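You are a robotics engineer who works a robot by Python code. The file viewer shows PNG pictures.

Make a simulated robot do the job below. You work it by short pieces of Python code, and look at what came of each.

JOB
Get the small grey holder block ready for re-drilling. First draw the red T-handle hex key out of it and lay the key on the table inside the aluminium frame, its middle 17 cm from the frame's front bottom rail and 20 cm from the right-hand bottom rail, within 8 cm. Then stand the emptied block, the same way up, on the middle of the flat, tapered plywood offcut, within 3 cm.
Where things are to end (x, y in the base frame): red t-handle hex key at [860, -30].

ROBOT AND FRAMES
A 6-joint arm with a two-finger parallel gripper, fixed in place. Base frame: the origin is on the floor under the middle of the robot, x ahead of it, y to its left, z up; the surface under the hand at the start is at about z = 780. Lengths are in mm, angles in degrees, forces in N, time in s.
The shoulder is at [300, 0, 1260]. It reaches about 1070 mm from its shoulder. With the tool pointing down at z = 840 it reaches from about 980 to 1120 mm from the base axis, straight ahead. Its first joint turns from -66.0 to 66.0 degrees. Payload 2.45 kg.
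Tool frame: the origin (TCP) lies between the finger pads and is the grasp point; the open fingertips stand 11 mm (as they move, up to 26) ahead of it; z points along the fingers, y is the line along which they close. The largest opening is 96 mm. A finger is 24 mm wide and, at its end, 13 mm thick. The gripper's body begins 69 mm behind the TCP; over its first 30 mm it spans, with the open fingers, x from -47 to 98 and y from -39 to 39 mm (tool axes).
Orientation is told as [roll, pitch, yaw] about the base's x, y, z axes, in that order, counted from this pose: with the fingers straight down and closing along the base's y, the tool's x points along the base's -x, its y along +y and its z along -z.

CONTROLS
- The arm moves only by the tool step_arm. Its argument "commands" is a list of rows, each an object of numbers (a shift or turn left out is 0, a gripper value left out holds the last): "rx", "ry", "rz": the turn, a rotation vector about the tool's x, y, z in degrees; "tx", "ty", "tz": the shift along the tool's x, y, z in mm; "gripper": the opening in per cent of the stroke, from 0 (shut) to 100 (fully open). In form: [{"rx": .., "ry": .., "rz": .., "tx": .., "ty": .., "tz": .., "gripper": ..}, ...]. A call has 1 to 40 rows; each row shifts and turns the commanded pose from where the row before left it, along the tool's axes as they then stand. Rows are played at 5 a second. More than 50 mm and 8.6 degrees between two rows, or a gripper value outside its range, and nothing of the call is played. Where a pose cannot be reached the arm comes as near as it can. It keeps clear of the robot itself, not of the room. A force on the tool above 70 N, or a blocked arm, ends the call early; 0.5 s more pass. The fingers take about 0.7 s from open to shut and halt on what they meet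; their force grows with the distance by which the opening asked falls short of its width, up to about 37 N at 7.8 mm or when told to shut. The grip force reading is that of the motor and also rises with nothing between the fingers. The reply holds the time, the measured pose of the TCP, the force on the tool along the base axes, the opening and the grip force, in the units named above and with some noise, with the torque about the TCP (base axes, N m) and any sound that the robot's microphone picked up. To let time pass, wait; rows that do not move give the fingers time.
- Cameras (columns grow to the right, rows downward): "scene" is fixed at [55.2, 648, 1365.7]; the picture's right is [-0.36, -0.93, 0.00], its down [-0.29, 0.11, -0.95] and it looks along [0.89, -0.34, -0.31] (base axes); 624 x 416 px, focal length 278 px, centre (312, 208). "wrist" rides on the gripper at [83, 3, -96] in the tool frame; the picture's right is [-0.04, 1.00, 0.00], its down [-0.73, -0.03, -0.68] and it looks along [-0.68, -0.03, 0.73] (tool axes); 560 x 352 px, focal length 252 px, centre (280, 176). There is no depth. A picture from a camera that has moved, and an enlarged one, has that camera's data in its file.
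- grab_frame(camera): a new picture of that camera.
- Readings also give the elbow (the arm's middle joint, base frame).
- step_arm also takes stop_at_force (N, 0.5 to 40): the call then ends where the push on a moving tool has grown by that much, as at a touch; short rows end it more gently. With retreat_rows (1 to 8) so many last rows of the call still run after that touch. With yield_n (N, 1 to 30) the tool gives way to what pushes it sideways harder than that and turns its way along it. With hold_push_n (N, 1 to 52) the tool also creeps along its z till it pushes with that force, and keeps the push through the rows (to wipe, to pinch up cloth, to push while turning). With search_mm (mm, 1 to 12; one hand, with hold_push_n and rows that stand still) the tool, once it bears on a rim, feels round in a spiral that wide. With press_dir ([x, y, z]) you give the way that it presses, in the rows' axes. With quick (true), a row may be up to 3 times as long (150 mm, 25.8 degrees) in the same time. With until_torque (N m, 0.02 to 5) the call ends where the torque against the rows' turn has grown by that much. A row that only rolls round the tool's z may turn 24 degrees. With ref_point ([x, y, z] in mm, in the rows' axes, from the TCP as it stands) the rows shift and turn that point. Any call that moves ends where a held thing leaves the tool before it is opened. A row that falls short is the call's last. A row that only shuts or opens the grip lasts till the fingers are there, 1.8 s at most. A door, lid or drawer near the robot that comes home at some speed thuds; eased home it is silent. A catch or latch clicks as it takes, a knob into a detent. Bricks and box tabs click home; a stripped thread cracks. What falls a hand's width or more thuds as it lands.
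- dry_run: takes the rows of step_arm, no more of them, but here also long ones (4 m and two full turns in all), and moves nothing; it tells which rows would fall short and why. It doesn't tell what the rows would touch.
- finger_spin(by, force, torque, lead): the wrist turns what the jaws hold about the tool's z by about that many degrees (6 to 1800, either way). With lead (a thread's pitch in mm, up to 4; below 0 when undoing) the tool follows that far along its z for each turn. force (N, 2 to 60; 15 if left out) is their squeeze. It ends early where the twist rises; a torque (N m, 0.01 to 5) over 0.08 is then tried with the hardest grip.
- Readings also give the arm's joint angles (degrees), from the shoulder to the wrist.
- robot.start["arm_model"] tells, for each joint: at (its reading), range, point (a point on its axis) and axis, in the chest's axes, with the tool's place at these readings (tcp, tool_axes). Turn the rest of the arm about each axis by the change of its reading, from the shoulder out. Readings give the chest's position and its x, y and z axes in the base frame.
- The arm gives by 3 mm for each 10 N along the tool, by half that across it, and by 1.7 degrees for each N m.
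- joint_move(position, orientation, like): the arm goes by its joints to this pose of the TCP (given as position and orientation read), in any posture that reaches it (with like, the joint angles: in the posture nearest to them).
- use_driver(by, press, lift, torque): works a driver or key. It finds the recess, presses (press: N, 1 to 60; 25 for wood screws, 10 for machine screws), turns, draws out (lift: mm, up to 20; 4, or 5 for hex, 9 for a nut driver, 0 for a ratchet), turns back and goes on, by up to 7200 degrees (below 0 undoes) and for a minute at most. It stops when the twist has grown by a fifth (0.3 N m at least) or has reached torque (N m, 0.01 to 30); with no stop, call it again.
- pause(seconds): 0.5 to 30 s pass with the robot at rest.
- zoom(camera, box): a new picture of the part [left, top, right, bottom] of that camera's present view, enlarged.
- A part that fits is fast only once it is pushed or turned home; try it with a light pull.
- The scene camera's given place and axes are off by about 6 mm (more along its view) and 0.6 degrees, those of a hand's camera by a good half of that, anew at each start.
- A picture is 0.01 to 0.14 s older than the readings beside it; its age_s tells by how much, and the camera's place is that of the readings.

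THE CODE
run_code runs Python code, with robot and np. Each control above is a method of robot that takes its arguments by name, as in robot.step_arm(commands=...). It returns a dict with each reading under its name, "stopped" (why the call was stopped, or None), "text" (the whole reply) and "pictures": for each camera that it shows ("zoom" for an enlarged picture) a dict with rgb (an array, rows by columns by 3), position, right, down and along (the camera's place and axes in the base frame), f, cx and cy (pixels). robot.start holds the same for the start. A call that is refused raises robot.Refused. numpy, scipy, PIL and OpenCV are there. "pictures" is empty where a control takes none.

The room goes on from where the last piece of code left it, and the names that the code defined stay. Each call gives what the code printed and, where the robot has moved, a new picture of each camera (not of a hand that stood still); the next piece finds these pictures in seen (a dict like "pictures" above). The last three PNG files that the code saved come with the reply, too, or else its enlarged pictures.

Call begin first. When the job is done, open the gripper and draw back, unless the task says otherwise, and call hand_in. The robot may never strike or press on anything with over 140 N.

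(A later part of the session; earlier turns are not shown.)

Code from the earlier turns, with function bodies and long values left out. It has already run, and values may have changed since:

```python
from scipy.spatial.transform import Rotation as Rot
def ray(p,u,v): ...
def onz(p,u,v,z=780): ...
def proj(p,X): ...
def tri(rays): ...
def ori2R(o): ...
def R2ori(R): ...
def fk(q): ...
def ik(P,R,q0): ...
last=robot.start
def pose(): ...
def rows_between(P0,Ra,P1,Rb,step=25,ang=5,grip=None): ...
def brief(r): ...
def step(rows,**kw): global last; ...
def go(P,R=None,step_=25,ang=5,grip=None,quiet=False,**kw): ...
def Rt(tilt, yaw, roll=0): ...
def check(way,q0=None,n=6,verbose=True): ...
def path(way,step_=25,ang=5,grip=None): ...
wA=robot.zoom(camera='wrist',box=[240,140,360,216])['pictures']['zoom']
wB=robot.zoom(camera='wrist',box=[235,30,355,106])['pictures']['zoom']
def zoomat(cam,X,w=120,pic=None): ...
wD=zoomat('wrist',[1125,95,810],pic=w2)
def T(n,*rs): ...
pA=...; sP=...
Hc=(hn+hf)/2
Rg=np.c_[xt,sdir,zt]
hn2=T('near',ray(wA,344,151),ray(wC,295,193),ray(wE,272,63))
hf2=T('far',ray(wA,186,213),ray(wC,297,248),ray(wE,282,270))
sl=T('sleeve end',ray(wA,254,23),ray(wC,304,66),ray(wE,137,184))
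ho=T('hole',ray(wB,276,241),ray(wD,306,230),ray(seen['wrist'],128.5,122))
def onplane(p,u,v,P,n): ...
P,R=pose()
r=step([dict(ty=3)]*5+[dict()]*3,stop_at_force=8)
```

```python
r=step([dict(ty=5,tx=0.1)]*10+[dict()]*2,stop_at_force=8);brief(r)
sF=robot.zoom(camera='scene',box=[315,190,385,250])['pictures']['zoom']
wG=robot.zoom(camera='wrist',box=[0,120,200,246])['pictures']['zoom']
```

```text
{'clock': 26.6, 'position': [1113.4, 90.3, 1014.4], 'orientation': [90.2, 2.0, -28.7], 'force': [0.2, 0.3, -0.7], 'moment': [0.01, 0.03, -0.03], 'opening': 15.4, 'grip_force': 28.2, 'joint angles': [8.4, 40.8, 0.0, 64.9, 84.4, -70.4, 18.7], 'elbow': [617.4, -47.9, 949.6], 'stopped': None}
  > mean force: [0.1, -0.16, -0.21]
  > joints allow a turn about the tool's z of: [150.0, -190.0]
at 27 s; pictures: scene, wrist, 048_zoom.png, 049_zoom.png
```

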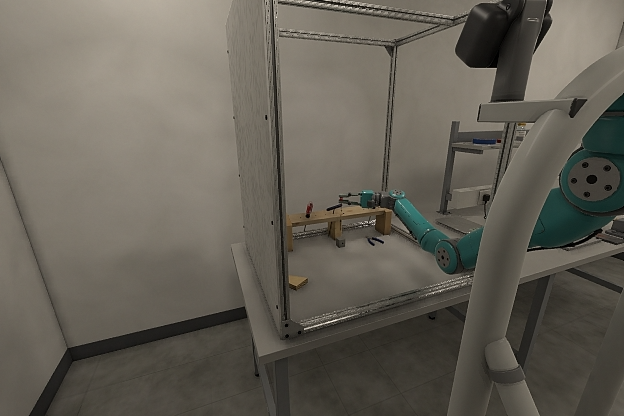

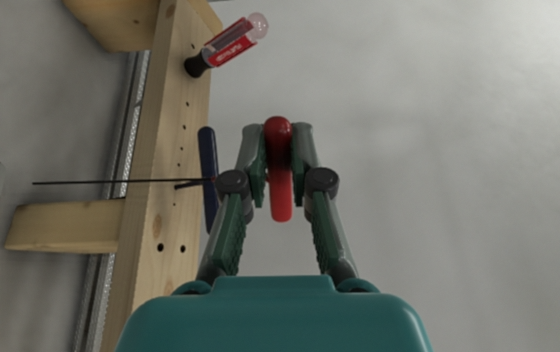

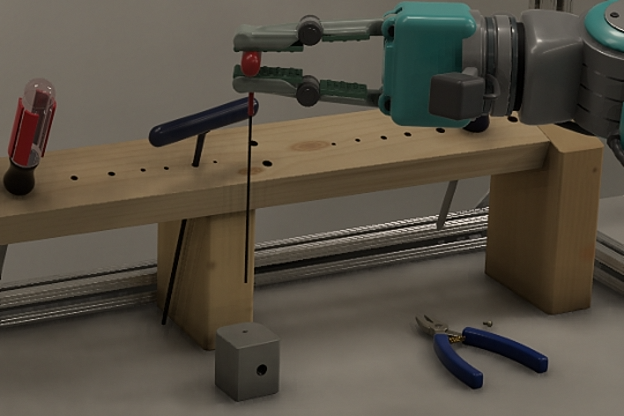

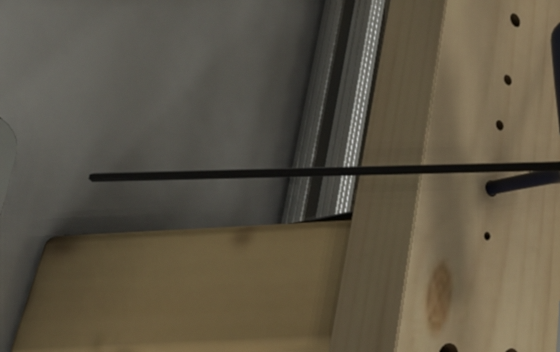

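```python
P,R=pose()
tipw=onplane(wG,90,177,P+R[:,2]*16,R[:,2]);tipT=R.T@(tipw-P);print(tipw,tipT)
print(R.T@(T('tip',ray(wG,90,177),ray(sF,246,283))-P))
midT=np.array([-23,-65,16.])
Rp=Rot.from_euler('y',-2,degrees=True).as_matrix()@Rt(0,-75)
Pp=np.array([860,-30,786])-Rp@midT;print('place TCP',Pp,'tip',Pp+Rp@tipT,'handle',Pp+Rp@np.array([-23,0,16]))
Rp2=Rot.from_euler('y',-22,degrees=True).as_matrix()@Rt(0,-70)
Rmid=Rot.from_rotvec(Rot.from_matrix(Rp2@Rg.T).as_rotvec()*.5).as_matrix()@Rg
way=[([1040,70,1020],Rg),([990,40,985],Rmid),([955,10,900],Rp2)]
q=check(way,n=4)
P0,Ra=pose()
for P1,Rb in way:
    rv=Rot.from_matrix(Ra.T@Rb).as_rotvec()
    for i in range(1,5):
        P=P0+(np.array(P1)-P0)*i/4;R=Ra@Rot.from_rotvec(rv*i/4).as_matrix();print('tip',P+R@tipT)
    P0,Ra=np.array(P1,float),Rb
check([(Pp,Rp)],q0=q,n=4)
```

```text
[1133.4   98.2  861.8] [ -19.1 -152.1   16. ]
tip [1130.6   96.3  861.3] [2.9 2.9]
[ -17.6 -152.6   13. ]
place TCP [916.2   9.  804. ] tip [774.9 -48.8 783. ] handle [922.7 -13.2 788.2]
[1093.6   85.2 1018.1] q [  9.   38.2   0.   69.6  83.9 -71.2  21. ] err 0.0 elb [603.3 -48.  935.4] wr [ 986.8 -109.  1017.5]
[1075.7   80.1 1018.7] q [  9.7  35.8   0.   74.   83.5 -71.9  23.1] err 0.0 elb [588.9 -49.2 922.7] wr [ 968.8 -114.  1018. ]
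[1057.9   75.1 1019.4] q [ 10.4  33.5   0.   78.1  83.2 -72.7  24.9] err 0.0 elb [574.8 -50.2 911.3] wr [ 950.8 -118.9 1018.5]
[1040.   70. 1020.] q [ 11.1  31.3   0.   81.9  83.  -73.5  26.7] err 0.0 elb [560.9 -51.  900.8] wr [ 932.8 -123.9 1019. ]
[1027.5   62.5 1011.2] q [ 11.2  29.    0.   89.7  71.1 -74.8  37.2] err 0.0 elb [546.5 -48.6 890.4] wr [ 905.6 -119.6 1044.1]
[1015.    55.  1002.5] q [ 10.7  27.6   0.   96.   59.6 -78.2  46.6] err 0.0 elb [537.9 -45.  884.3] wr [ 883.2 -110.4 1068.8]
[1002.5   47.5  993.8] q [  9.7  27.    0.  101.   48.6 -83.2  54.4] err 0.0 elb [534.3 -40.  881.6] wr [ 866.   -96.7 1092.1]
[990.  40. 985.] q [  8.2  26.9   0.  104.7  38.3 -89.3  60.6] err 0.0 elb [535.1 -33.6 881.4] wr [ 854.2  -79.4 1113.1]
[981.2  32.5 963.8] q [  6.1  26.8   0.  105.9  28.4 -94.4  64.3] err 0.0 elb [535.  -25.1 880.7] wr [ 851.3  -59.1 1118.1]
[972.5  25.  942.5] q [  3.8  26.9   0.  105.9  18.6 -99.3  67.1] err 0.0 elb [536.5 -15.7 881.1] wr [ 853.6  -36.8 1119. ]
[963.8  17.5 921.2] q [   1.4   27.2    0.   104.6    8.9 -103.8   69.1] err 0.0 elb [539.   -5.6 882.4] wr [ 860.7  -13.5 1115. ]
[955.  10. 900.] q [  -1.    27.6    0.   102.1   -0.4 -107.8   70.8] err 0.0 elb [542.2   4.3 884.4] wr [ 871.9   10.  1105.4]
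tip [1114.9   93.2  863.2]
tip [1096.3   88.3  864.6]
tip [1077.7   83.4  866. ]
tip [1059.1   78.5  867.3]
tip [1030.1   52.5  857.5]
tip [999.7  28.1 851.5]
tip [968.4   5.8 849.4]
tip [936.8 -13.8 850.8]
tip [909.3 -30.4 842.9]
tip [882.7 -43.8 837.9]
tip [857.6 -53.7 835.1]
tip [834.6 -60.  834.1]
[945.3   9.8 876. ] q [  -1.    27.4    0.    99.6   -0.5 -110.    72. ] err 0.0 elb [540.4   4.4 883.3] wr [ 880.5   10.4 1087.9]
[935.6   9.5 852. ] q [  -1.    27.2    0.    96.8   -0.5 -111.9   73.3] err 0.0 elb [539.    4.3 882.4] wr [ 889.5   10.4 1068.7]
[925.9   9.3 828. ] q [  -0.9   27.1    0.    93.6   -0.3 -113.7   74.6] err 0.0 elb [538.3   4.1 881.9] wr [ 898.9    9.9 1047.9]
[916.2   9.  804. ] q [  -0.8   27.     0.    90.    -0.  -115.    75.8] err 0.6 elb [538.2   3.7 881.9] wr [ 908.4    9.  1025. ]
at 27 s; pictures: none, as the robot has not moved
```

```python
way=[([1040,70,1020],Rg),([990,40,985],Rmid),([960,10,900],Rp2)]
rows=path(way,step_=20,ang=4);print(len(rows));d=robot.dry_run(commands=rows)['text'];print(d)
if 'every row' in d:
    brief(step(rows))
    sF=robot.zoom(camera='scene',box=[340,190,490,310])['pictures']['zoom']
```

```text
26
every row is in reach
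{'clock': 32.3, 'position': [959.0, 10.3, 900.8], 'orientation': [20.5, -7.4, -71.3], 'force': [0.1, 0.8, -0.9], 'moment': [0.02, 0.0, 0.02], 'opening': 14.8, 'grip_force': 28.9, 'joint angles': [-1.1, 28.1, 0.0, 102.0, -0.6, -108.3, 70.8], 'elbow': [545.1, 2.4, 887.6], 'stopped': None}
  > joints allow a turn about the tool's z of: [100.0, -240.0]
at 32 s; pictures: scene, wrist, 053_zoom.png
```

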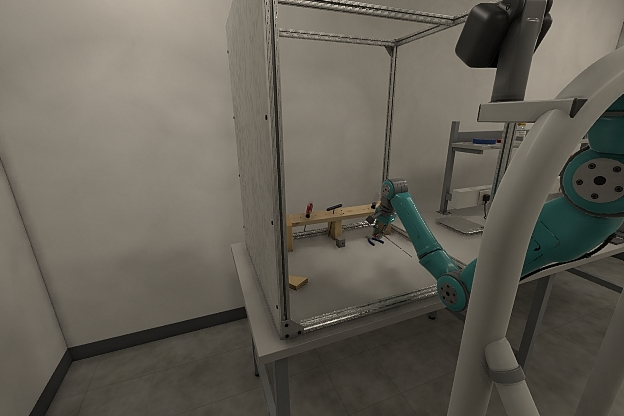

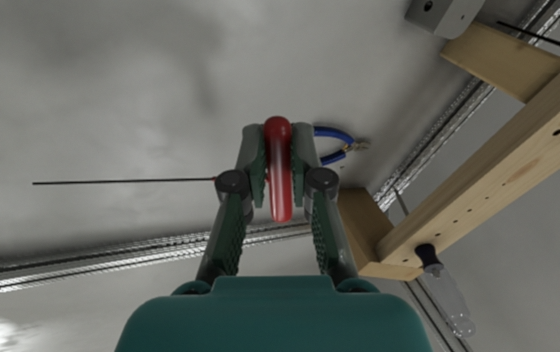

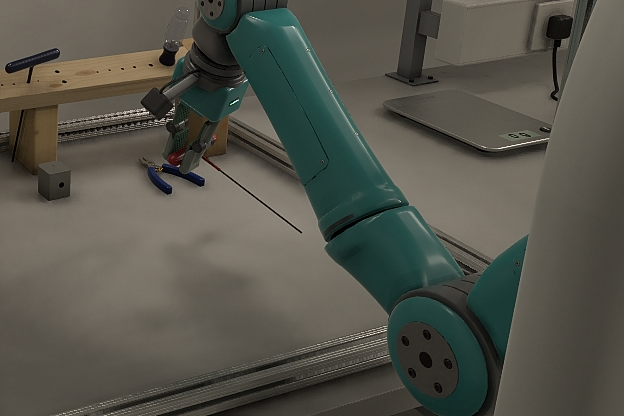

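```python
def Rpl(t): return Rot.from_euler('y',-t,degrees=True).as_matrix()@Rt(0,-75)
way=[([936,9,850],Rpl(11.5)),([928,9,820],Rpl(5))]
rows=path(way,step_=12,ang=3);d=robot.dry_run(commands=rows)['text'];print(d)
if 'every row' in d:
    brief(step(rows,stop_at_force=6))
    P,R=pose();print('tip',P+R@tipT,'fingertip',P+R[:,2]*25)
    sF=robot.zoom(camera='scene',box=[360,225,450,295])['pictures']['zoom']
```

```text
every row is in reach
{'clock': 36.2, 'position': [927.5, 10.8, 820.0], 'orientation': [4.8, -0.9, -75.2], 'force': [-0.2, -0.2, -0.1], 'moment': [0.03, -0.02, -0.01], 'opening': 14.8, 'grip_force': 28.7, 'joint angles': [-0.9, 27.5, 0.0, 91.9, 0.2, -114.4, 76.1], 'elbow': [539.0, 4.5, 885.8], 'stopped': None}
  > joints allow a turn about the tool's z of: [90.0, -240.0]
tip [787.3 -46.5 791.6] fingertip [929.6  11.  795.1]
at 36 s; pictures: scene, wrist, 057_zoom.png
```

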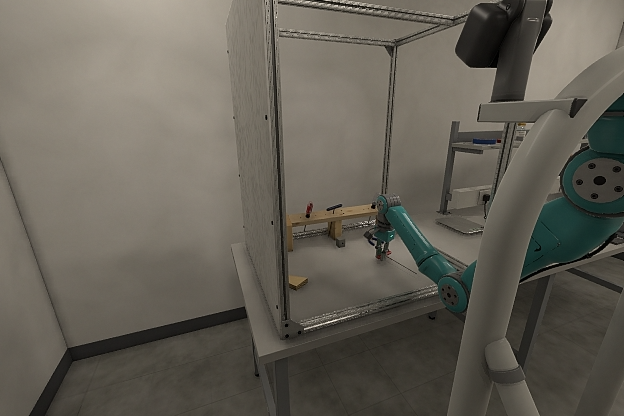

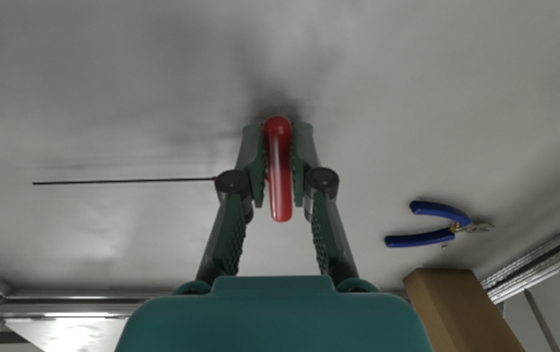

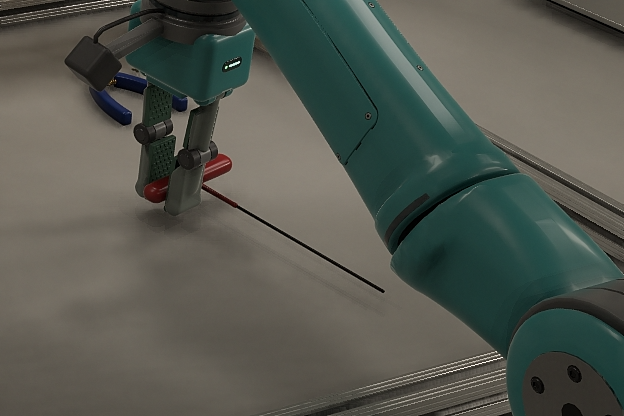

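```python
P,R=pose()
rows=rows_between(P,R,np.array([926,9,810.]),Rpl(2.5),3,1)
rows+=[dict(tz=1.0)]*10
print(robot.dry_run(commands=rows)['text'])
brief(step(rows,stop_at_force=3))
P,R=pose();print('tip',P+R@tipT,'fingertip',P+R[:,2]*25)
sF=robot.zoom(camera='scene',box=[365,240,435,290])['pictures']['zoom']
```

```text
every row is in reach
{'clock': 38.8, 'position': [927.3, 6.9, 806.3], 'orientation': [2.5, -0.9, -75.1], 'force': [0.1, -0.5, 1.2], 'moment': [0.01, 0.0, -0.01], 'opening': 14.8, 'grip_force': 28.7, 'joint angles': [-0.8, 27.9, 0.0, 89.4, -0.4, -114.6, 75.8], 'elbow': [548.0, 3.7, 887.6], 'stopped': "stopped in row 10: the force on the tool changed by as much as was asked; the commanded pose now lies on the row's line, as far along as the tool got"}
  > joints allow a turn about the tool's z of: [90.0, -240.0]
  > stopped in row 10: the force on the tool changed by as much as was asked; the commanded pose now lies on the row's line, as far along as the tool got
tip [786.2 -50.8 784. ] fingertip [928.5   6.8 781.3]
at 39 s; pictures: scene, wrist, 061_zoom.png
```

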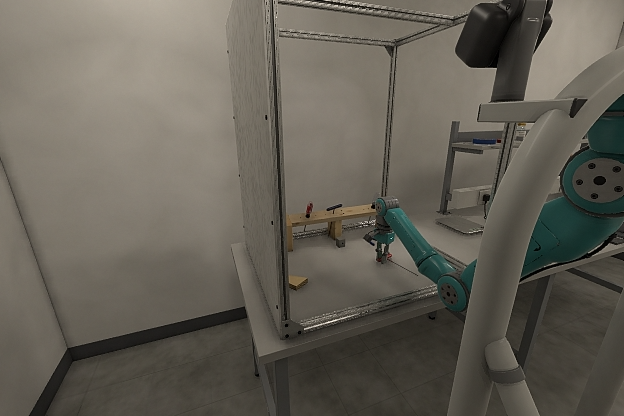

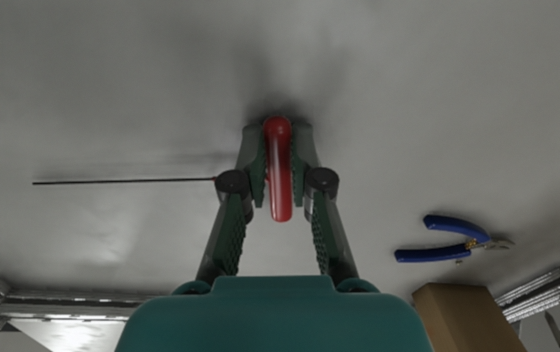

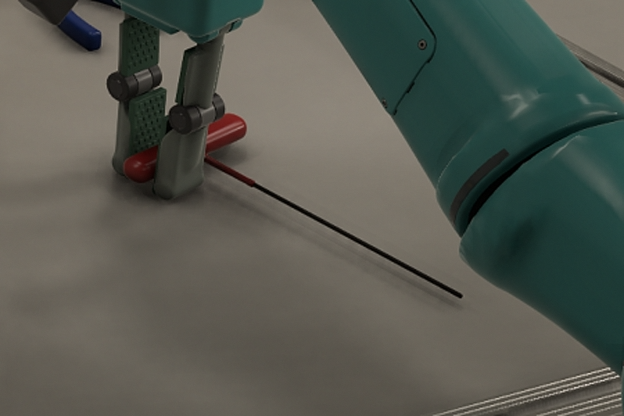

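```python
brief(step([dict(tz=-0.7),dict(gripper=10),dict(gripper=15),dict(gripper=20),dict(gripper=25),dict(gripper=32),dict(gripper=40),dict(gripper=45),dict(),dict()]))
way=[([932,7,845],Rpl(11)),([940,10,900],Rpl(24))]
rows=path(way,step_=15,ang=4);d=robot.dry_run(commands=rows)['text'];print(d)
if 'every row' in d:
    brief(step(rows))
    sF=robot.zoom(camera='scene',box=[365,240,435,290])['pictures']['zoom']
```

```text
{'clock': 41.7, 'position': [927.8, 6.7, 806.4], 'orientation': [2.5, -0.9, -75.1], 'force': [-0.3, -0.5, -0.3], 'moment': [0.0, -0.04, -0.02], 'opening': 43.4, 'grip_force': 0.0, 'joint angles': [-0.7, 28.0, 0.0, 89.3, -0.1, -114.5, 75.8], 'elbow': [545.0, 2.2, 885.2], 'stopped': None}
  > mean force: [-0.01, -0.05, 0.9]
  > joints allow a turn about the tool's z of: [90.0, -240.0]
every row is in reach
{'clock': 43.6, 'position': [939.1, 11.9, 900.5], 'orientation': [23.2, -6.0, -76.4], 'force': [-0.3, 0.0, -0.3], 'moment': [-0.06, -0.01, 0.01], 'opening': 43.4, 'grip_force': 0.0, 'joint angles': [-1.2, 24.8, 0.0, 106.7, -0.6, -107.5, 76.1], 'elbow': [524.2, 5.6, 872.1], 'stopped': None}
  > joints allow a turn about the tool's z of: [90.0, -240.0]
at 44 s; pictures: scene, wrist, 066_zoom.png
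```

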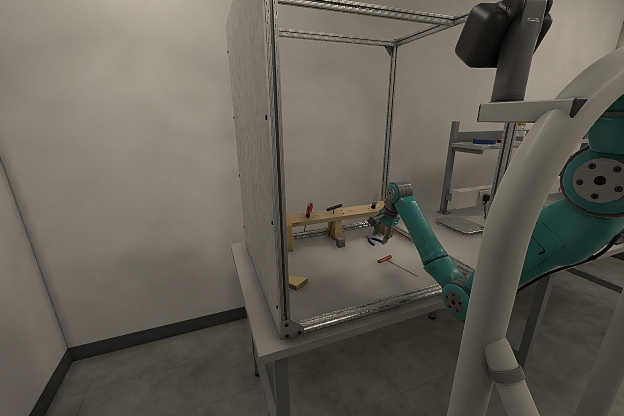

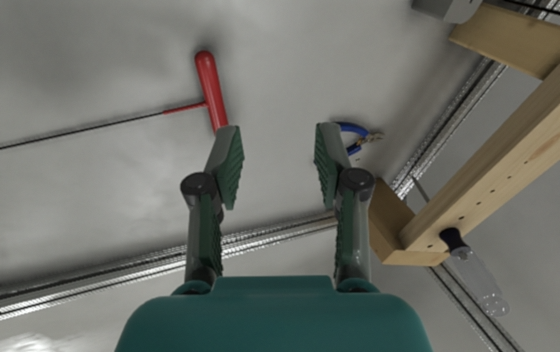

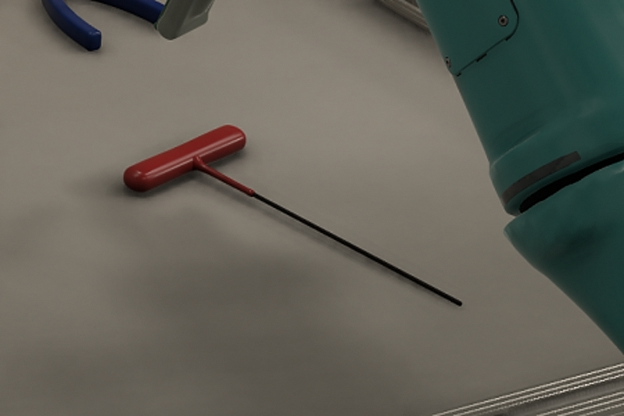

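```python
a=onz(sF,190,156,787);b=onz(sF,462,304,781);print('key by scene',a,b,(a+b)/2)
print('left rail inner foot',onz(pA,560,105,780),onz(pA,175,350,780))
Rb_=Rt(28,8)
Bc=np.array([1132.5,99.5,808.])
Gb=Bc-Rb_[:,2]*11;print(Gb)
way=[([1000,60,915],Rt(28,-25)),(Gb-Rb_[:,2]*75,Rb_)]
check(way+[(Gb,Rb_)],n=2)
rows=path(way,grip=68);d=robot.dry_run(commands=rows)['text'];print(d)
if 'every row' in d:
    brief(step(rows))
    wH=zoomat('wrist',Bc,w=200)
    sF=robot.zoom(camera='scene',box=[315,200,385,260])['pictures']['zoom']
```

```text
key by scene [938.1 -26.3 787. ] [783.2 -67.3 781. ] [860.7 -46.8 784. ]
left rail inner foot [839.2 489.4 780. ] [1067.7  487.8  780. ]
[1127.4   98.8  817.7]
[968.2  35.7 908.2] q [  -5.7   29.2    0.   100.3   -8.6 -106.4   51.8] err 0.0 elb [550.9  25.5 891. ] wr [ 880.2   58.7 1110.2]
[1000.   60.  915.] q [  -9.7   32.6    0.    94.2  -15.9 -102.7   27.9] err 0.0 elb [569.9  46.5 906.9] wr [ 905.7  104.  1110.7]
[1046.3   76.9  899.5] q [ -8.1  35.7   0.   86.   -7.7 -94.7  14.1] err 0.0 elb [589.7  41.7 922.3] wr [ 943.4   92.3 1095.1]
[1092.5   93.9  883.9] q [ -6.5  40.5   0.   74.8   0.7 -87.3  -1.3] err 0.0 elb [617.5  36.7 947.8] wr [ 989.5   79.4 1079.6]
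[1110.    96.3  850.8] q [ -6.6  41.6   0.   67.8   0.7 -81.4  -1.4] err 0.0 elb [623.5  37.6 954.1] wr [1007.    81.9 1046.5]
[1127.4   98.8  817.7] q [ -6.6  43.5   0.   59.5   0.7 -75.   -1.4] err 0.0 elb [633.1  38.9 964.8] wr [1024.4   84.3 1013.4]
every row is in reach
{'clock': 47.7, 'position': [1090.8, 91.1, 884.1], 'orientation': [-0.1, -28.1, 8.2], 'force': [-0.4, -0.5, -1.1], 'moment': [-0.01, 0.0, -0.03], 'opening': 65.4, 'grip_force': 0.1, 'joint angles': [-6.4, 39.9, 0.0, 76.3, 0.7, -88.0, -1.6], 'elbow': [611.3, 37.0, 943.6], 'stopped': None}
  > joints allow a turn about the tool's z of: [170.0, -170.0]
at 48 s; pictures: scene, wrist, 071_zoom.png, 072_zoom.png
```

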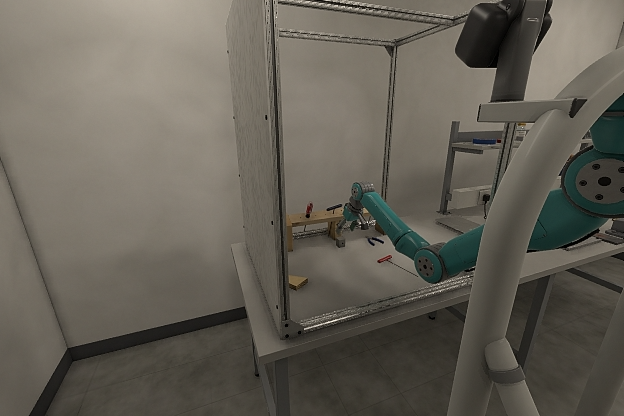

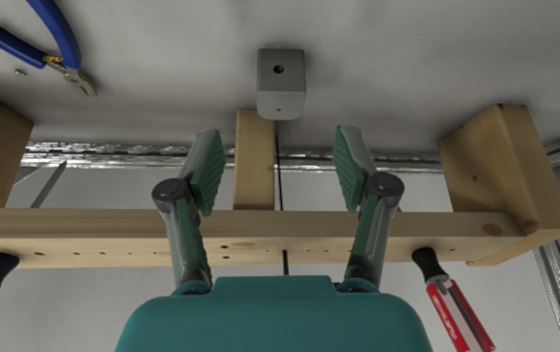

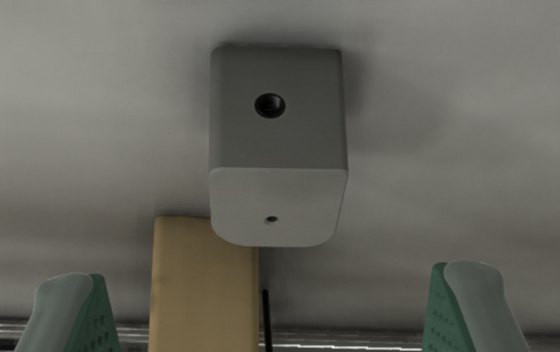

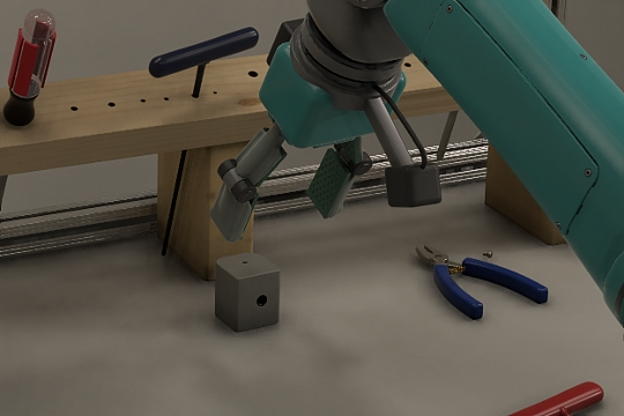

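```python
T('hole',ray(wB,276,241),ray(wD,306,230),ray(wH,271,219))
FL=T('top FL',ray(wB,349,184),ray(wD,320,171),ray(wH,348,170))
FR=T('top FR',ray(wB,215,188),ray(wD,218,200),ray(wH,209,168))
for n,u,v in [('FL',348,170),('FR',209,168),('back',272,247),('hole',271,219),('L',336,232),('R',212,226)]: print(n,onz(wH,u,v,821.5))
print(onz(wH,212,46,781),onz(wH,340,49,781))
print('rack front',tri([ray(seen['wrist'],238,244),ray(wA,160,120)]))
```

```text
hole [1134.    97.6  821.1] [0.8 0.6 1. ]
top FL [1111.4  114.   821.1] [0.8 0.2 0.8]
top FR [1115.5   80.2  819.7] [0.5 0.5 0.6]
FL [1110.5  113.1  821.5]
FR [1112.6   79.7  821.5]
back [1146.2   98.3  821.5]
hole [1132.4   96.6  821.5]
L [1137.2  115.2  821.5]
R [1137.    81.   821.5]
[1115.5   80.   781. ] [1113.4  113.6  781. ]
rack front (array([1181. ,   70.3,  916. ]), [np.float64(2.919475727914006), np.float64(2.9194757279139743)])
at 48 s; pictures: none, as the robot has not moved
```

```python
Rb_=Rt(28,5.5)
Bc=np.array([1129,98.2,807.])
Gb=Bc-Rb_[:,2]*11
go(Gb-Rb_[:,2]*45,Rb_,step_=12,quiet=True)
r=go(Gb,Rb_,step_=8,stop_at_force=5)
P,R=pose();print(R.T@(Bc-P))
wH=zoomat('wrist',Bc,w=260)
sF=robot.zoom(camera='scene',box=[315,200,385,260])['pictures']['zoom']
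```

```text
{'clock': 51.0, 'position': [1124.2, 99.2, 816.0], 'orientation': [-0.1, -27.8, 5.6], 'force': [0.7, -0.7, 0.1], 'moment': [-0.01, -0.01, -0.03], 'opening': 65.4, 'grip_force': 0.1, 'joint angles': [-7.1, 42.7, 0.0, 61.0, -0.9, -75.8, 1.6], 'elbow': [629.6, 41.5, 963.0], 'stopped': None}
  > joints allow a turn about the tool's z of: [170.0, -170.0]
[ 0.1 -1.4 10.1]
at 51 s; pictures: scene, wrist, 077_zoom.png, 078_zoom.png
```

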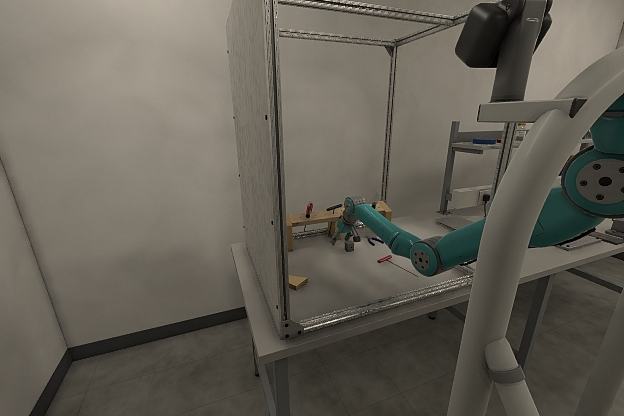

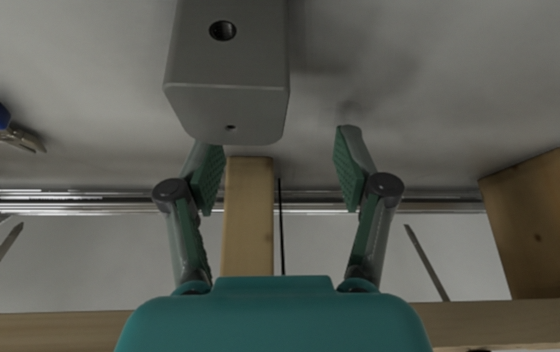

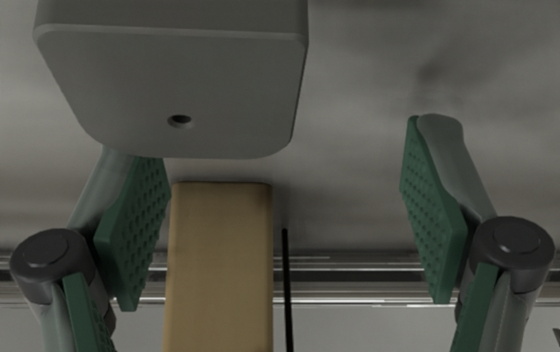

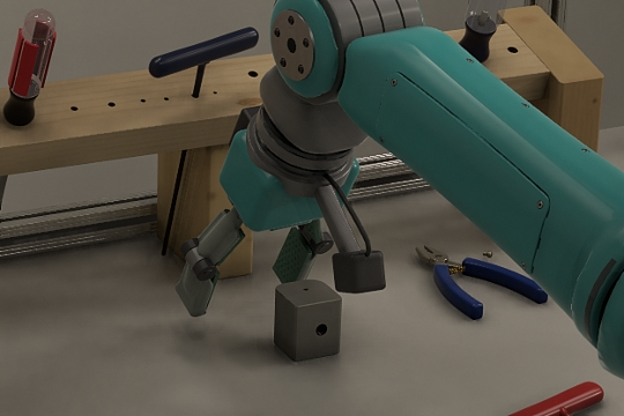

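```python
print(last['text'])
w=seen['wrist']
for n,u,v in [('FL',289,88),('FR',163,84),('back',236,144),('hole',230,127.5)]: print(n,onz(w,u,v,821.5))
T('hole',ray(wH,180,121),ray(sF,306,289))
r=go([1105,97,880],Rb_,step_=10,stop_at_force=5)
wI=zoomat('wrist',[1080,82,805],w=240)
sF=robot.zoom(camera='scene',box=[315,200,385,260])['pictures']['zoom']
```

```text
clock: 51.0
position: [1124.2, 99.2, 816.0]
orientation: [-0.1, -27.8, 5.6]
force: [0.7, -0.7, 0.1]
moment: [-0.01, -0.01, -0.03]
opening: 65.4
grip_force: 0.1
joint angles: [-7.1, 42.7, 0.0, 61.0, -0.9, -75.8, 1.6]
elbow: [629.6, 41.5, 963.0]
joints allow a turn about the tool's z of: [170.0, -170.0]
chest position: [303.4, -0.5, 1258.9]
chest axes: [[1.0, 0.0, -0.0021], [0.0, 1.0, -0.0003], [0.0021, 0.0003, 1.0]]
FL [1057.6   97.5  821.5]
FR [1057.3   67.2  821.5]
back [1088.6   81.2  821.5]
hole [1077.1   80.6  821.5]
hole [1063.6   82.9  830. ] [0.5 0.5]
{'clock': 54.1, 'position': [1105.8, 97.7, 878.9], 'orientation': [-0.4, -28.2, 5.7], 'force': [0.3, -0.1, -0.4], 'moment': [0.02, -0.02, 0.02], 'opening': 65.4, 'grip_force': 0.1, 'joint angles': [-7.2, 41.8, 0.0, 72.1, -1.1, -85.6, 1.4], 'elbow': [624.2, 39.7, 956.5], 'stopped': None}
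  > joints allow a turn about the tool's z of: [170.0, -170.0]
at 54 s; pictures: scene, wrist, 082_zoom.png, 083_zoom.png
```

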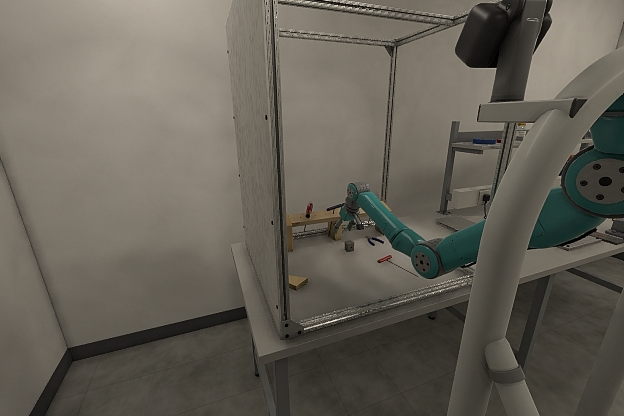

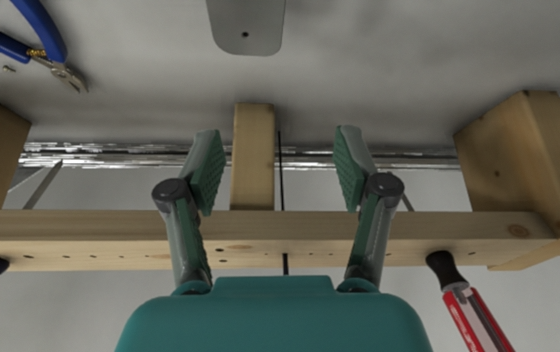

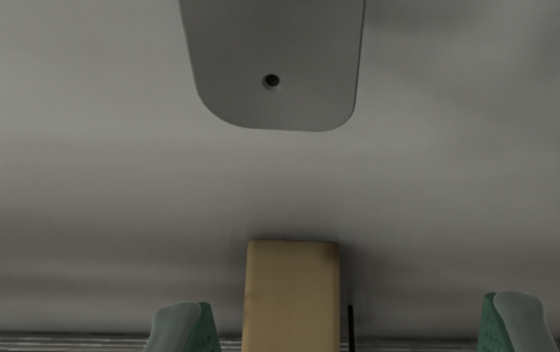

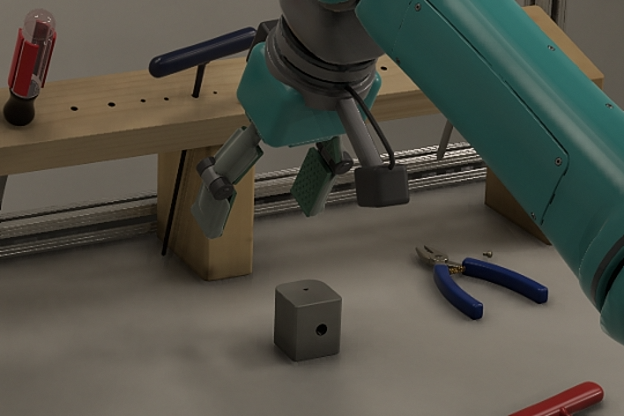

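```python
T('hole',ray(wH,180,121),ray(wI,271,82))
Rb_=Rt(28,2)
Bc=np.array([1075,81.5,807.])
Gb=Bc-Rb_[:,2]*11
r=go(Gb-Rb_[:,2]*72,Rb_,step_=15)
wJ=zoomat('wrist',Bc,w=200)
sF=robot.zoom(camera='scene',box=[315,200,385,260])['pictures']['zoom']
```

```text
hole [1083.4   80.   818.1] [0.2 0.2]
{'clock': 55.7, 'position': [1035.5, 77.6, 883.2], 'orientation': [-0.1, -28.0, 2.1], 'force': [0.2, -0.1, -0.1], 'moment': [-0.02, 0.0, 0.0], 'opening': 65.4, 'grip_force': 0.1, 'joint angles': [-6.7, 32.9, 0.0, 88.7, -2.3, -93.6, 4.0], 'elbow': [575.3, 34.7, 910.4], 'stopped': None}
  > joints allow a turn about the tool's z of: [160.0, -170.0]
at 56 s; pictures: scene, wrist, 087_zoom.png, 088_zoom.png
```

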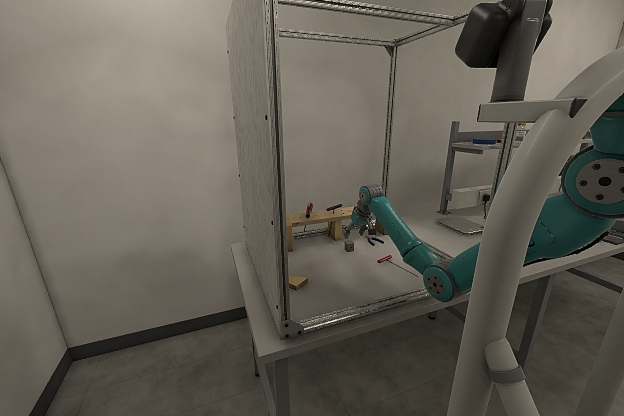

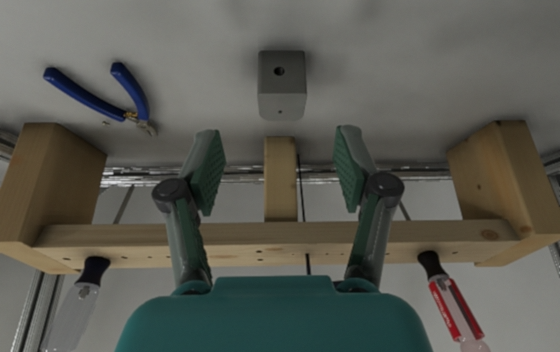

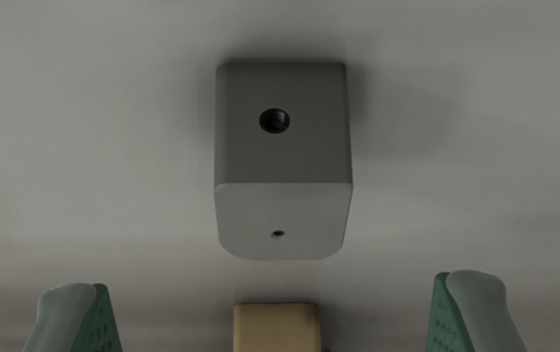

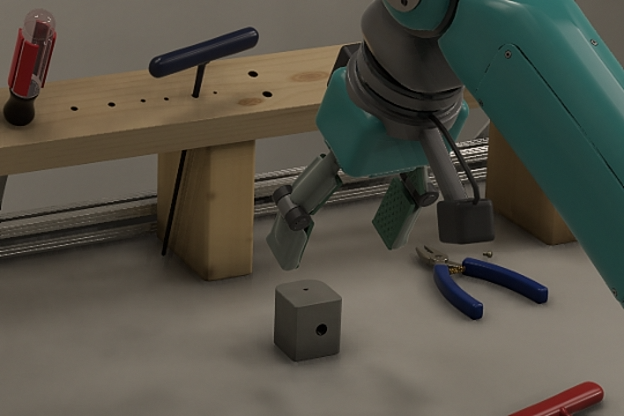

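```python
T('hole',ray(wH,180,121),ray(wI,271,82),ray(wJ,277,234))
pts={n:onz(wJ,u,v,820.5) for n,u,v in [('FL',353,184),('FR',215,184),('back',282,260),('hole',277,234)]};print(pts)
f=(pts['FL']+pts['FR'])/2;dv=pts['FL']-pts['FR'];yaw=np.degrees(np.arctan2(-dv[0],dv[1]));print(f,yaw)
Bc=np.r_[(f+17*np.array([np.cos(np.radians(yaw)),np.sin(np.radians(yaw)),0]))[:2],807.];print(Bc)
Rb_=Rt(28,float(np.clip(yaw,-2,7)))
Gb=Bc-Rb_[:,2]*11
r=go(Gb-Rb_[:,2]*45,Rb_,step_=12,quiet=True)
r=go(Gb,Rb_,step_=8,stop_at_force=5)
P,R=pose();print(R.T@(Bc-P))
wK=zoomat('wrist',Bc,w=260)
sF=robot.zoom(camera='scene',box=[315,200,385,260])['pictures']['zoom']
```

```text
hole [1082.9   80.1  818.9] [0.5 0.3 0.6]
{'FL': array([1060.6,   98.5,  820.5]), 'FR': array([1059.8,   64.8,  820.5]), 'back': array([1094.8,   81.4,  820.5]), 'hole': array([1081.5,   79.9,  820.5])}
[1060.2   81.6  820.5] -1.2593485632664512
[1077.2   81.3  807. ]
{'clock': 58.8, 'position': [1071.6, 82.8, 818.2], 'orientation': [0.0, -28.2, -1.4], 'force': [0.3, 0.1, 1.0], 'moment': [-0.01, 0.01, -0.01], 'opening': 65.4, 'grip_force': 0.0, 'joint angles': [-7.3, 34.5, 0.0, 75.8, -4.2, -82.3, 8.3], 'elbow': [580.2, 36.8, 915.6], 'stopped': None}
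  > joints allow a turn about the tool's z of: [160.0, -180.0]
[ 0.3 -1.4 12.5]
at 59 s; pictures: scene, wrist, 093_zoom.png, 094_zoom.png
```

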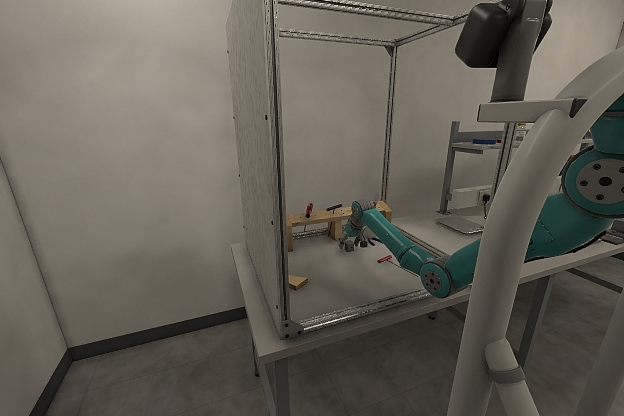

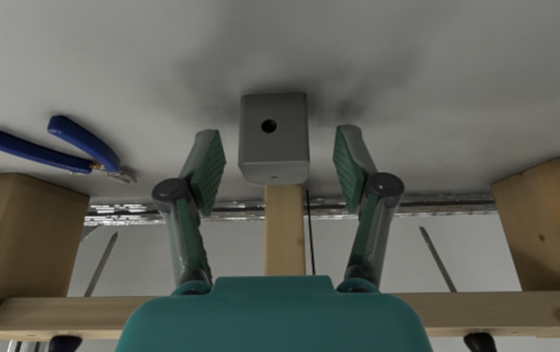

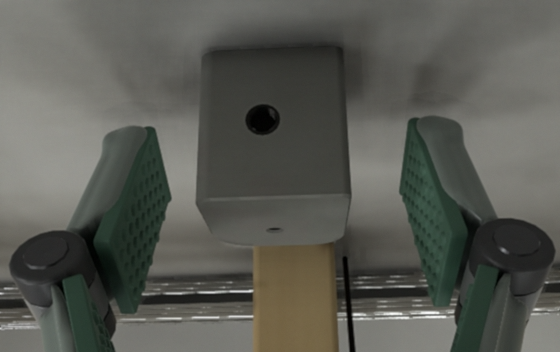

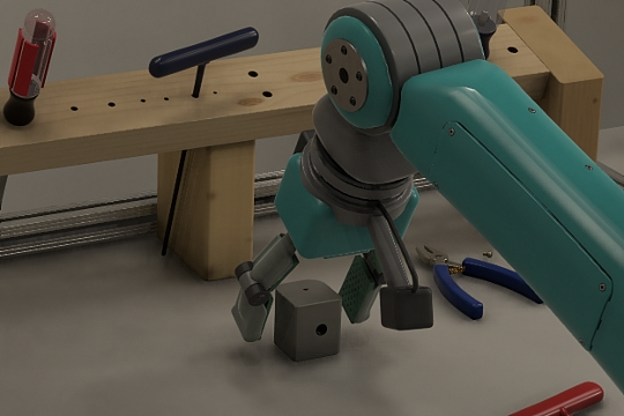

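```python
r=step([dict(ty=-2,tz=2,gripper=60),dict(gripper=52),dict(gripper=45),dict(gripper=39),dict(gripper=33),dict(gripper=27),dict(gripper=20),dict(),dict(),dict()]);brief(r)
Pg,Rgb=pose()
wL=zoomat('wrist',Bc,w=260)
if 28<r['opening']<40 and r['grip_force']>10:
    r=go(Pg+[-5,0,50],Rgb,step_=10)
    wM=robot.zoom(camera='wrist',box=[150,60,410,223])['pictures']['zoom']
sF=robot.zoom(camera='scene',box=[315,200,385,260])['pictures']['zoom']
```

```text
{'clock': 61.3, 'position': [1072.3, 80.9, 816.7], 'orientation': [-0.2, -28.4, -1.5], 'force': [1.0, 1.0, 0.7], 'moment': [0.09, -0.02, -0.03], 'opening': 35.1, 'grip_force': 36.4, 'joint angles': [-7.2, 34.3, 0.0, 76.0, -4.2, -82.1, 8.2], 'elbow': [580.2, 36.8, 915.6], 'stopped': None}
  > mean force: [0.44, -0.02, 0.92]
  > joints allow a turn about the tool's z of: [160.0, -180.0]
{'clock': 63.0, 'position': [1066.1, 81.8, 864.3], 'orientation': [-0.2, -28.3, -1.3], 'force': [0.8, -0.3, -1.0], 'moment': [0.01, 0.0, 0.01], 'opening': 35.1, 'grip_force': 36.6, 'joint angles': [-7.3, 35.7, 0.0, 80.9, -4.3, -88.4, 7.8], 'elbow': [591.1, 33.1, 921.5], 'stopped': None}
  > joints allow a turn about the tool's z of: [160.0, -180.0]
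at 63 s; pictures: scene, wrist, 098_zoom.png, 100_zoom.png, 101_zoom.png
```

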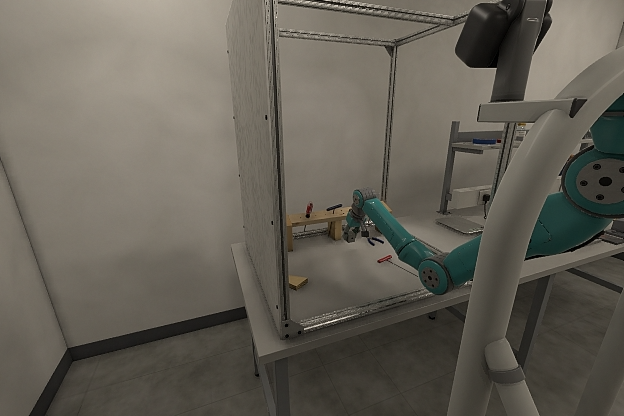

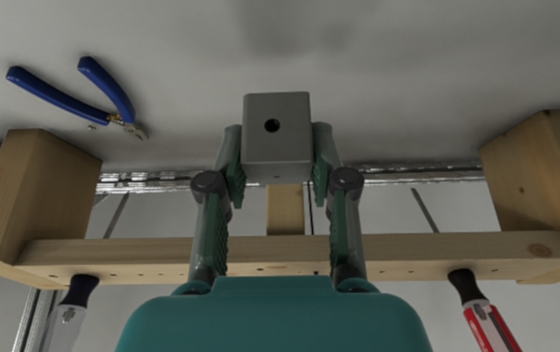

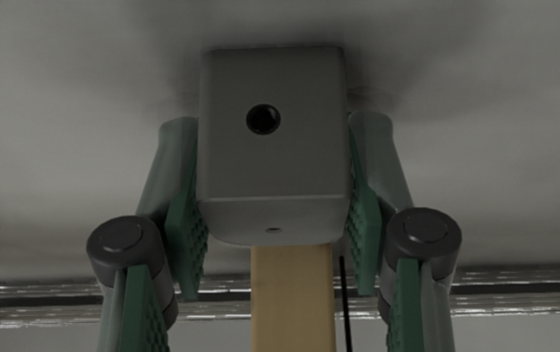

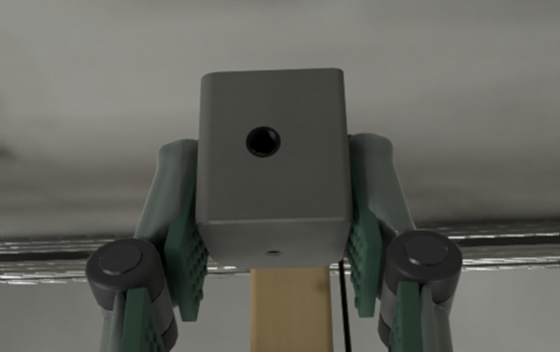

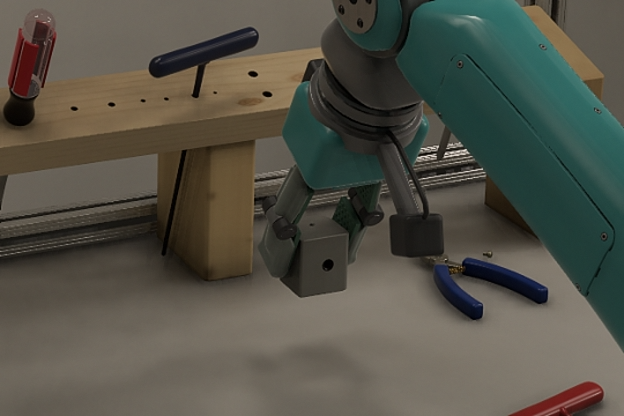

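```python
botT=Rgb.T@(np.array([1077.5,81,780.5])-Pg);print(botT)
Rq=Rot.from_euler('z',29,degrees=True).as_matrix()@Rgb
Tg=np.array([926,413,799.5])
Pq=Tg-Rq@botT;print(Pq)
Rh=Rot.from_euler('z',14,degrees=True).as_matrix()@Rgb
way=[([1010,230,900],Rh),(Pq+[-10,-25,70],Rq)]
check(way+[(Pq,Rq)],n=2)
rows=path(way,step_=20);d=robot.dry_run(commands=rows)['text'];print(d)
if 'every row' in d:
    brief(step(rows))
    pB=zoomat('wrist',Tg,w=300)
    sP2=robot.zoom(camera='scene',box=[270,235,360,305])['pictures']['zoom']
```

```text
[12.6  0.4 34.3]
[921.5 410.4 835.7]
[1037.1  155.7  883.7] q [-13.   34.6   0.   85.4  -3.7 -91.8   6.4] err 0.0 elb [578.8  64.7 916.8] wr [ 932.   146.3 1078.6]
[1010.  230.  900.] q [-18.9  34.7   0.   87.8  -3.2 -94.3   5.4] err 0.0 elb [571.1  93.1 917.2] wr [ 907.  208. 1095.]
[960.8 307.7 902.9] q [-25.8  32.8   0.   91.7  -3.  -96.2   4.8] err 0.0 elb [547.7 120.5 908. ] wr [ 861.5  272.4 1097.8]
[911.5 385.4 905.7] q [-33.   32.3   0.   93.1  -2.9 -97.1   4.5] err 0.0 elb [527.9 148.9 905.5] wr [ 817.7  337.4 1100.7]
[916.5 397.9 870.7] q [-33.7  31.5   0.   88.8  -3.2 -92.1   5.4] err 0.0 elb [522.1 149.  901.8] wr [ 822.7  349.9 1065.7]
[921.5 410.4 835.7] q [-34.4  31.2   0.   83.9  -3.5 -86.9   6.3] err 0.0 elb [518.5 150.4 900.2] wr [ 827.7  362.4 1030.7]
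every row is in reach
{'clock': 67.2, 'position': [913.5, 385.4, 906.7], 'orientation': [0.2, -28.6, 27.3], 'force': [0.3, 0.1, -2.0], 'moment': [0.02, -0.04, -0.01], 'opening': 35.1, 'grip_force': 36.1, 'joint angles': [-33.0, 32.3, 0.0, 93.6, -2.6, -97.3, 4.6], 'elbow': [529.4, 146.8, 909.0], 'stopped': None}
  > joints allow a turn about the tool's z of: [160.0, -170.0]
at 67 s; pictures: scene, wrist, 106_zoom.png, 107_zoom.png
```

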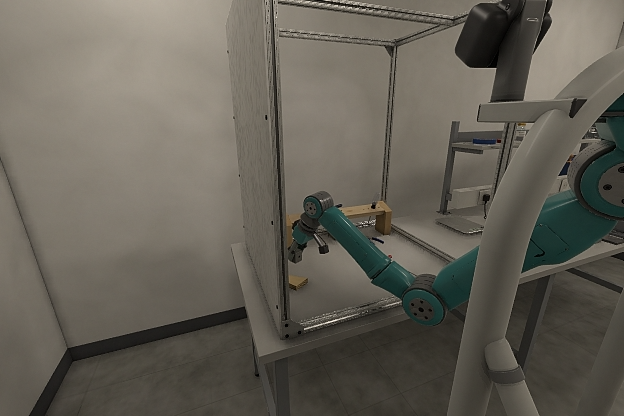

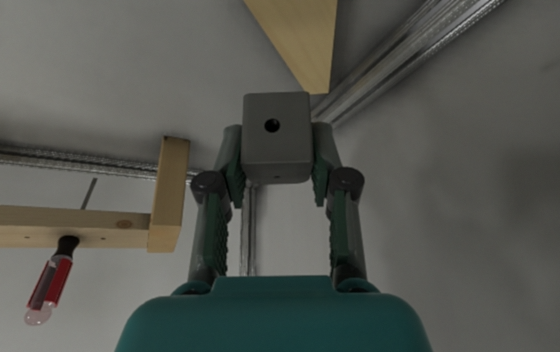

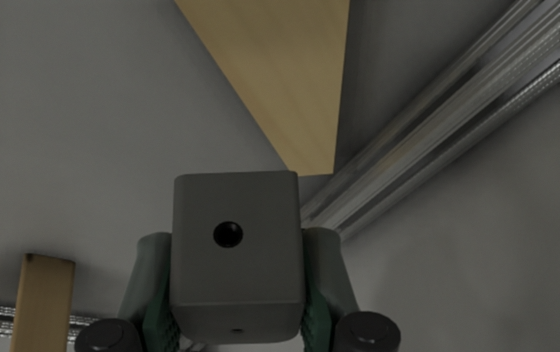

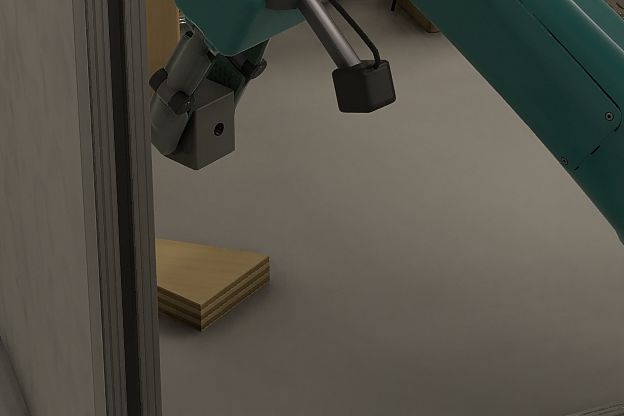

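```python
X=T('far L',ray(pA,275,291),ray(pB,333,174))
print(onz(pB,333,174,799),onz(pA,275,291,799),onz(sP2,269,256,800),onz(sP,377,191,800))
C=np.array([onz(pA,u,v,799) for u,v in [(205,89),(384,91),(275,291),(237,291)]])
x,y=C[:,0],C[:,1];cr=x*np.roll(y,-1)-np.roll(x,-1)*y
cen=np.array([((x+np.roll(x,-1))*cr).sum(),((y+np.roll(y,-1))*cr).sum()])/3/cr.sum()
print(cen,C.mean(0))
Tg=np.r_[(cen+C.mean(0)[:2])/2,799.];Pq=Tg-Rq@botT;print(Tg,Pq)
r=go(Pq+[0,0,25],Rq,step_=12,stop_at_force=8)
P,R=pose();print('bottom',P+R@botT)
pC=zoomat('wrist',Tg,w=300)
sP2=robot.zoom(camera='scene',box=[270,235,360,305])['pictures']['zoom']
```

```text
far L [970.4 469.7 797.6] [0.2 0.2]
[968.6 468.2 799. ] [969.5 468.2 799. ] [896.4 342.8 800. ] [897.2 342.3 800. ]
[922.9 410.6] [930.5 417.7 799. ]
[926.7 414.2 799. ] [922.2 411.6 835.2]
{'clock': 69.7, 'position': [922.2, 408.8, 862.3], 'orientation': [-0.2, -28.1, 27.6], 'force': [0.4, -0.2, -1.7], 'moment': [-0.01, 0.0, -0.03], 'opening': 35.1, 'grip_force': 36.6, 'joint angles': [-34.4, 32.3, 0.0, 86.4, -3.5, -90.7, 6.1], 'elbow': [522.2, 155.0, 906.5], 'stopped': None}
  > joints allow a turn about the tool's z of: [160.0, -170.0]
bottom [926.5 411.3 826.1]
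at 70 s; pictures: scene, wrist, 111_zoom.png, 112_zoom.png
```

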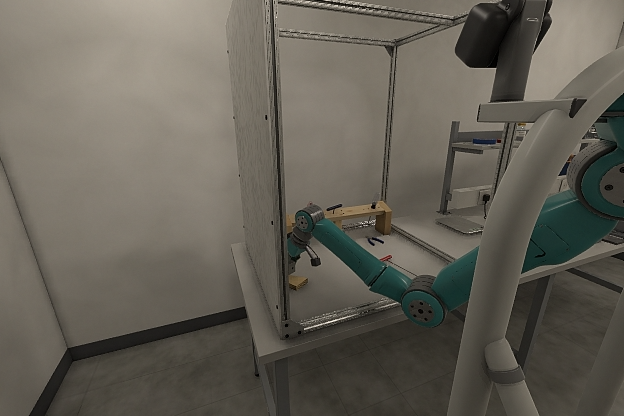

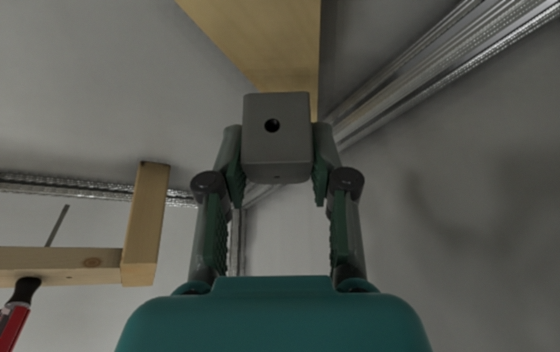

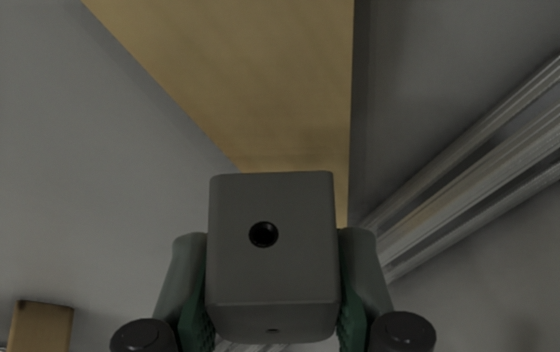

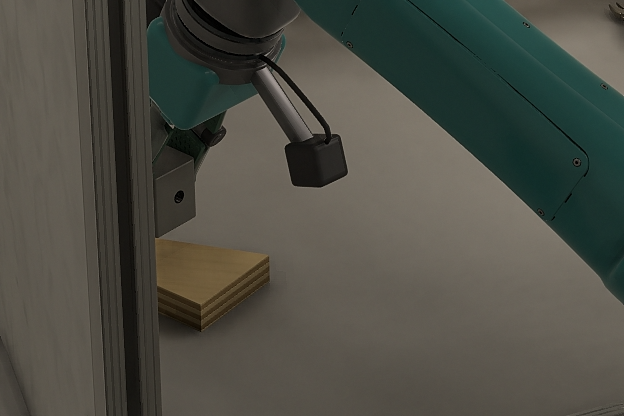

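```python
P,R=pose()
rows=rows_between(P,R,Pq+[0,0,6],Rq,5,2)+rows_between(Pq+[0,0,6],Rq,Pq+[0,0,-7],Rq,1,2)
brief(step(rows,stop_at_force=4))
P,R=pose();print('bottom',P+R@botT)
brief(robot.pause(seconds=0.6))
pC=zoomat('wrist',Tg,w=300)
sP2=robot.zoom(camera='scene',box=[270,245,340,300])['pictures']['zoom']
```

```text
{'clock': 72.8, 'position': [920.3, 412.8, 836.1], 'orientation': [-0.6, -28.5, 27.7], 'force': [0.3, -0.2, -0.9], 'moment': [0.0, -0.03, -0.04], 'opening': 35.1, 'grip_force': 36.5, 'joint angles': [-34.9, 31.0, 0.0, 84.6, -4.1, -87.4, 6.6], 'elbow': [520.4, 147.9, 899.8], 'stopped': "stopped in row 13: the force on the tool changed by as much as was asked; the commanded pose now lies on the row's line, as far along as the tool got"}
  > joints allow a turn about the tool's z of: [160.0, -170.0]
  > stopped in row 13: the force on the tool changed by as much as was asked; the commanded pose now lies on the row's line, as far along as the tool got
bottom [925.  415.2 799.9]
{'clock': 73.4, 'position': [920.3, 412.9, 836.1], 'orientation': [-0.5, -28.5, 27.7], 'force': [0.5, -0.2, -0.7], 'moment': [-0.02, 0.0, 0.04], 'opening': 35.1, 'grip_force': 36.3, 'joint angles': [-34.9, 31.0, 0.0, 84.5, -4.1, -87.4, 6.6], 'elbow': [515.0, 152.2, 903.7], 'stopped': None}
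  > mean force: [0.32, -0.1, -0.41]
at 73 s; pictures: scene, wrist, 117_zoom.png, 118_zoom.png
```

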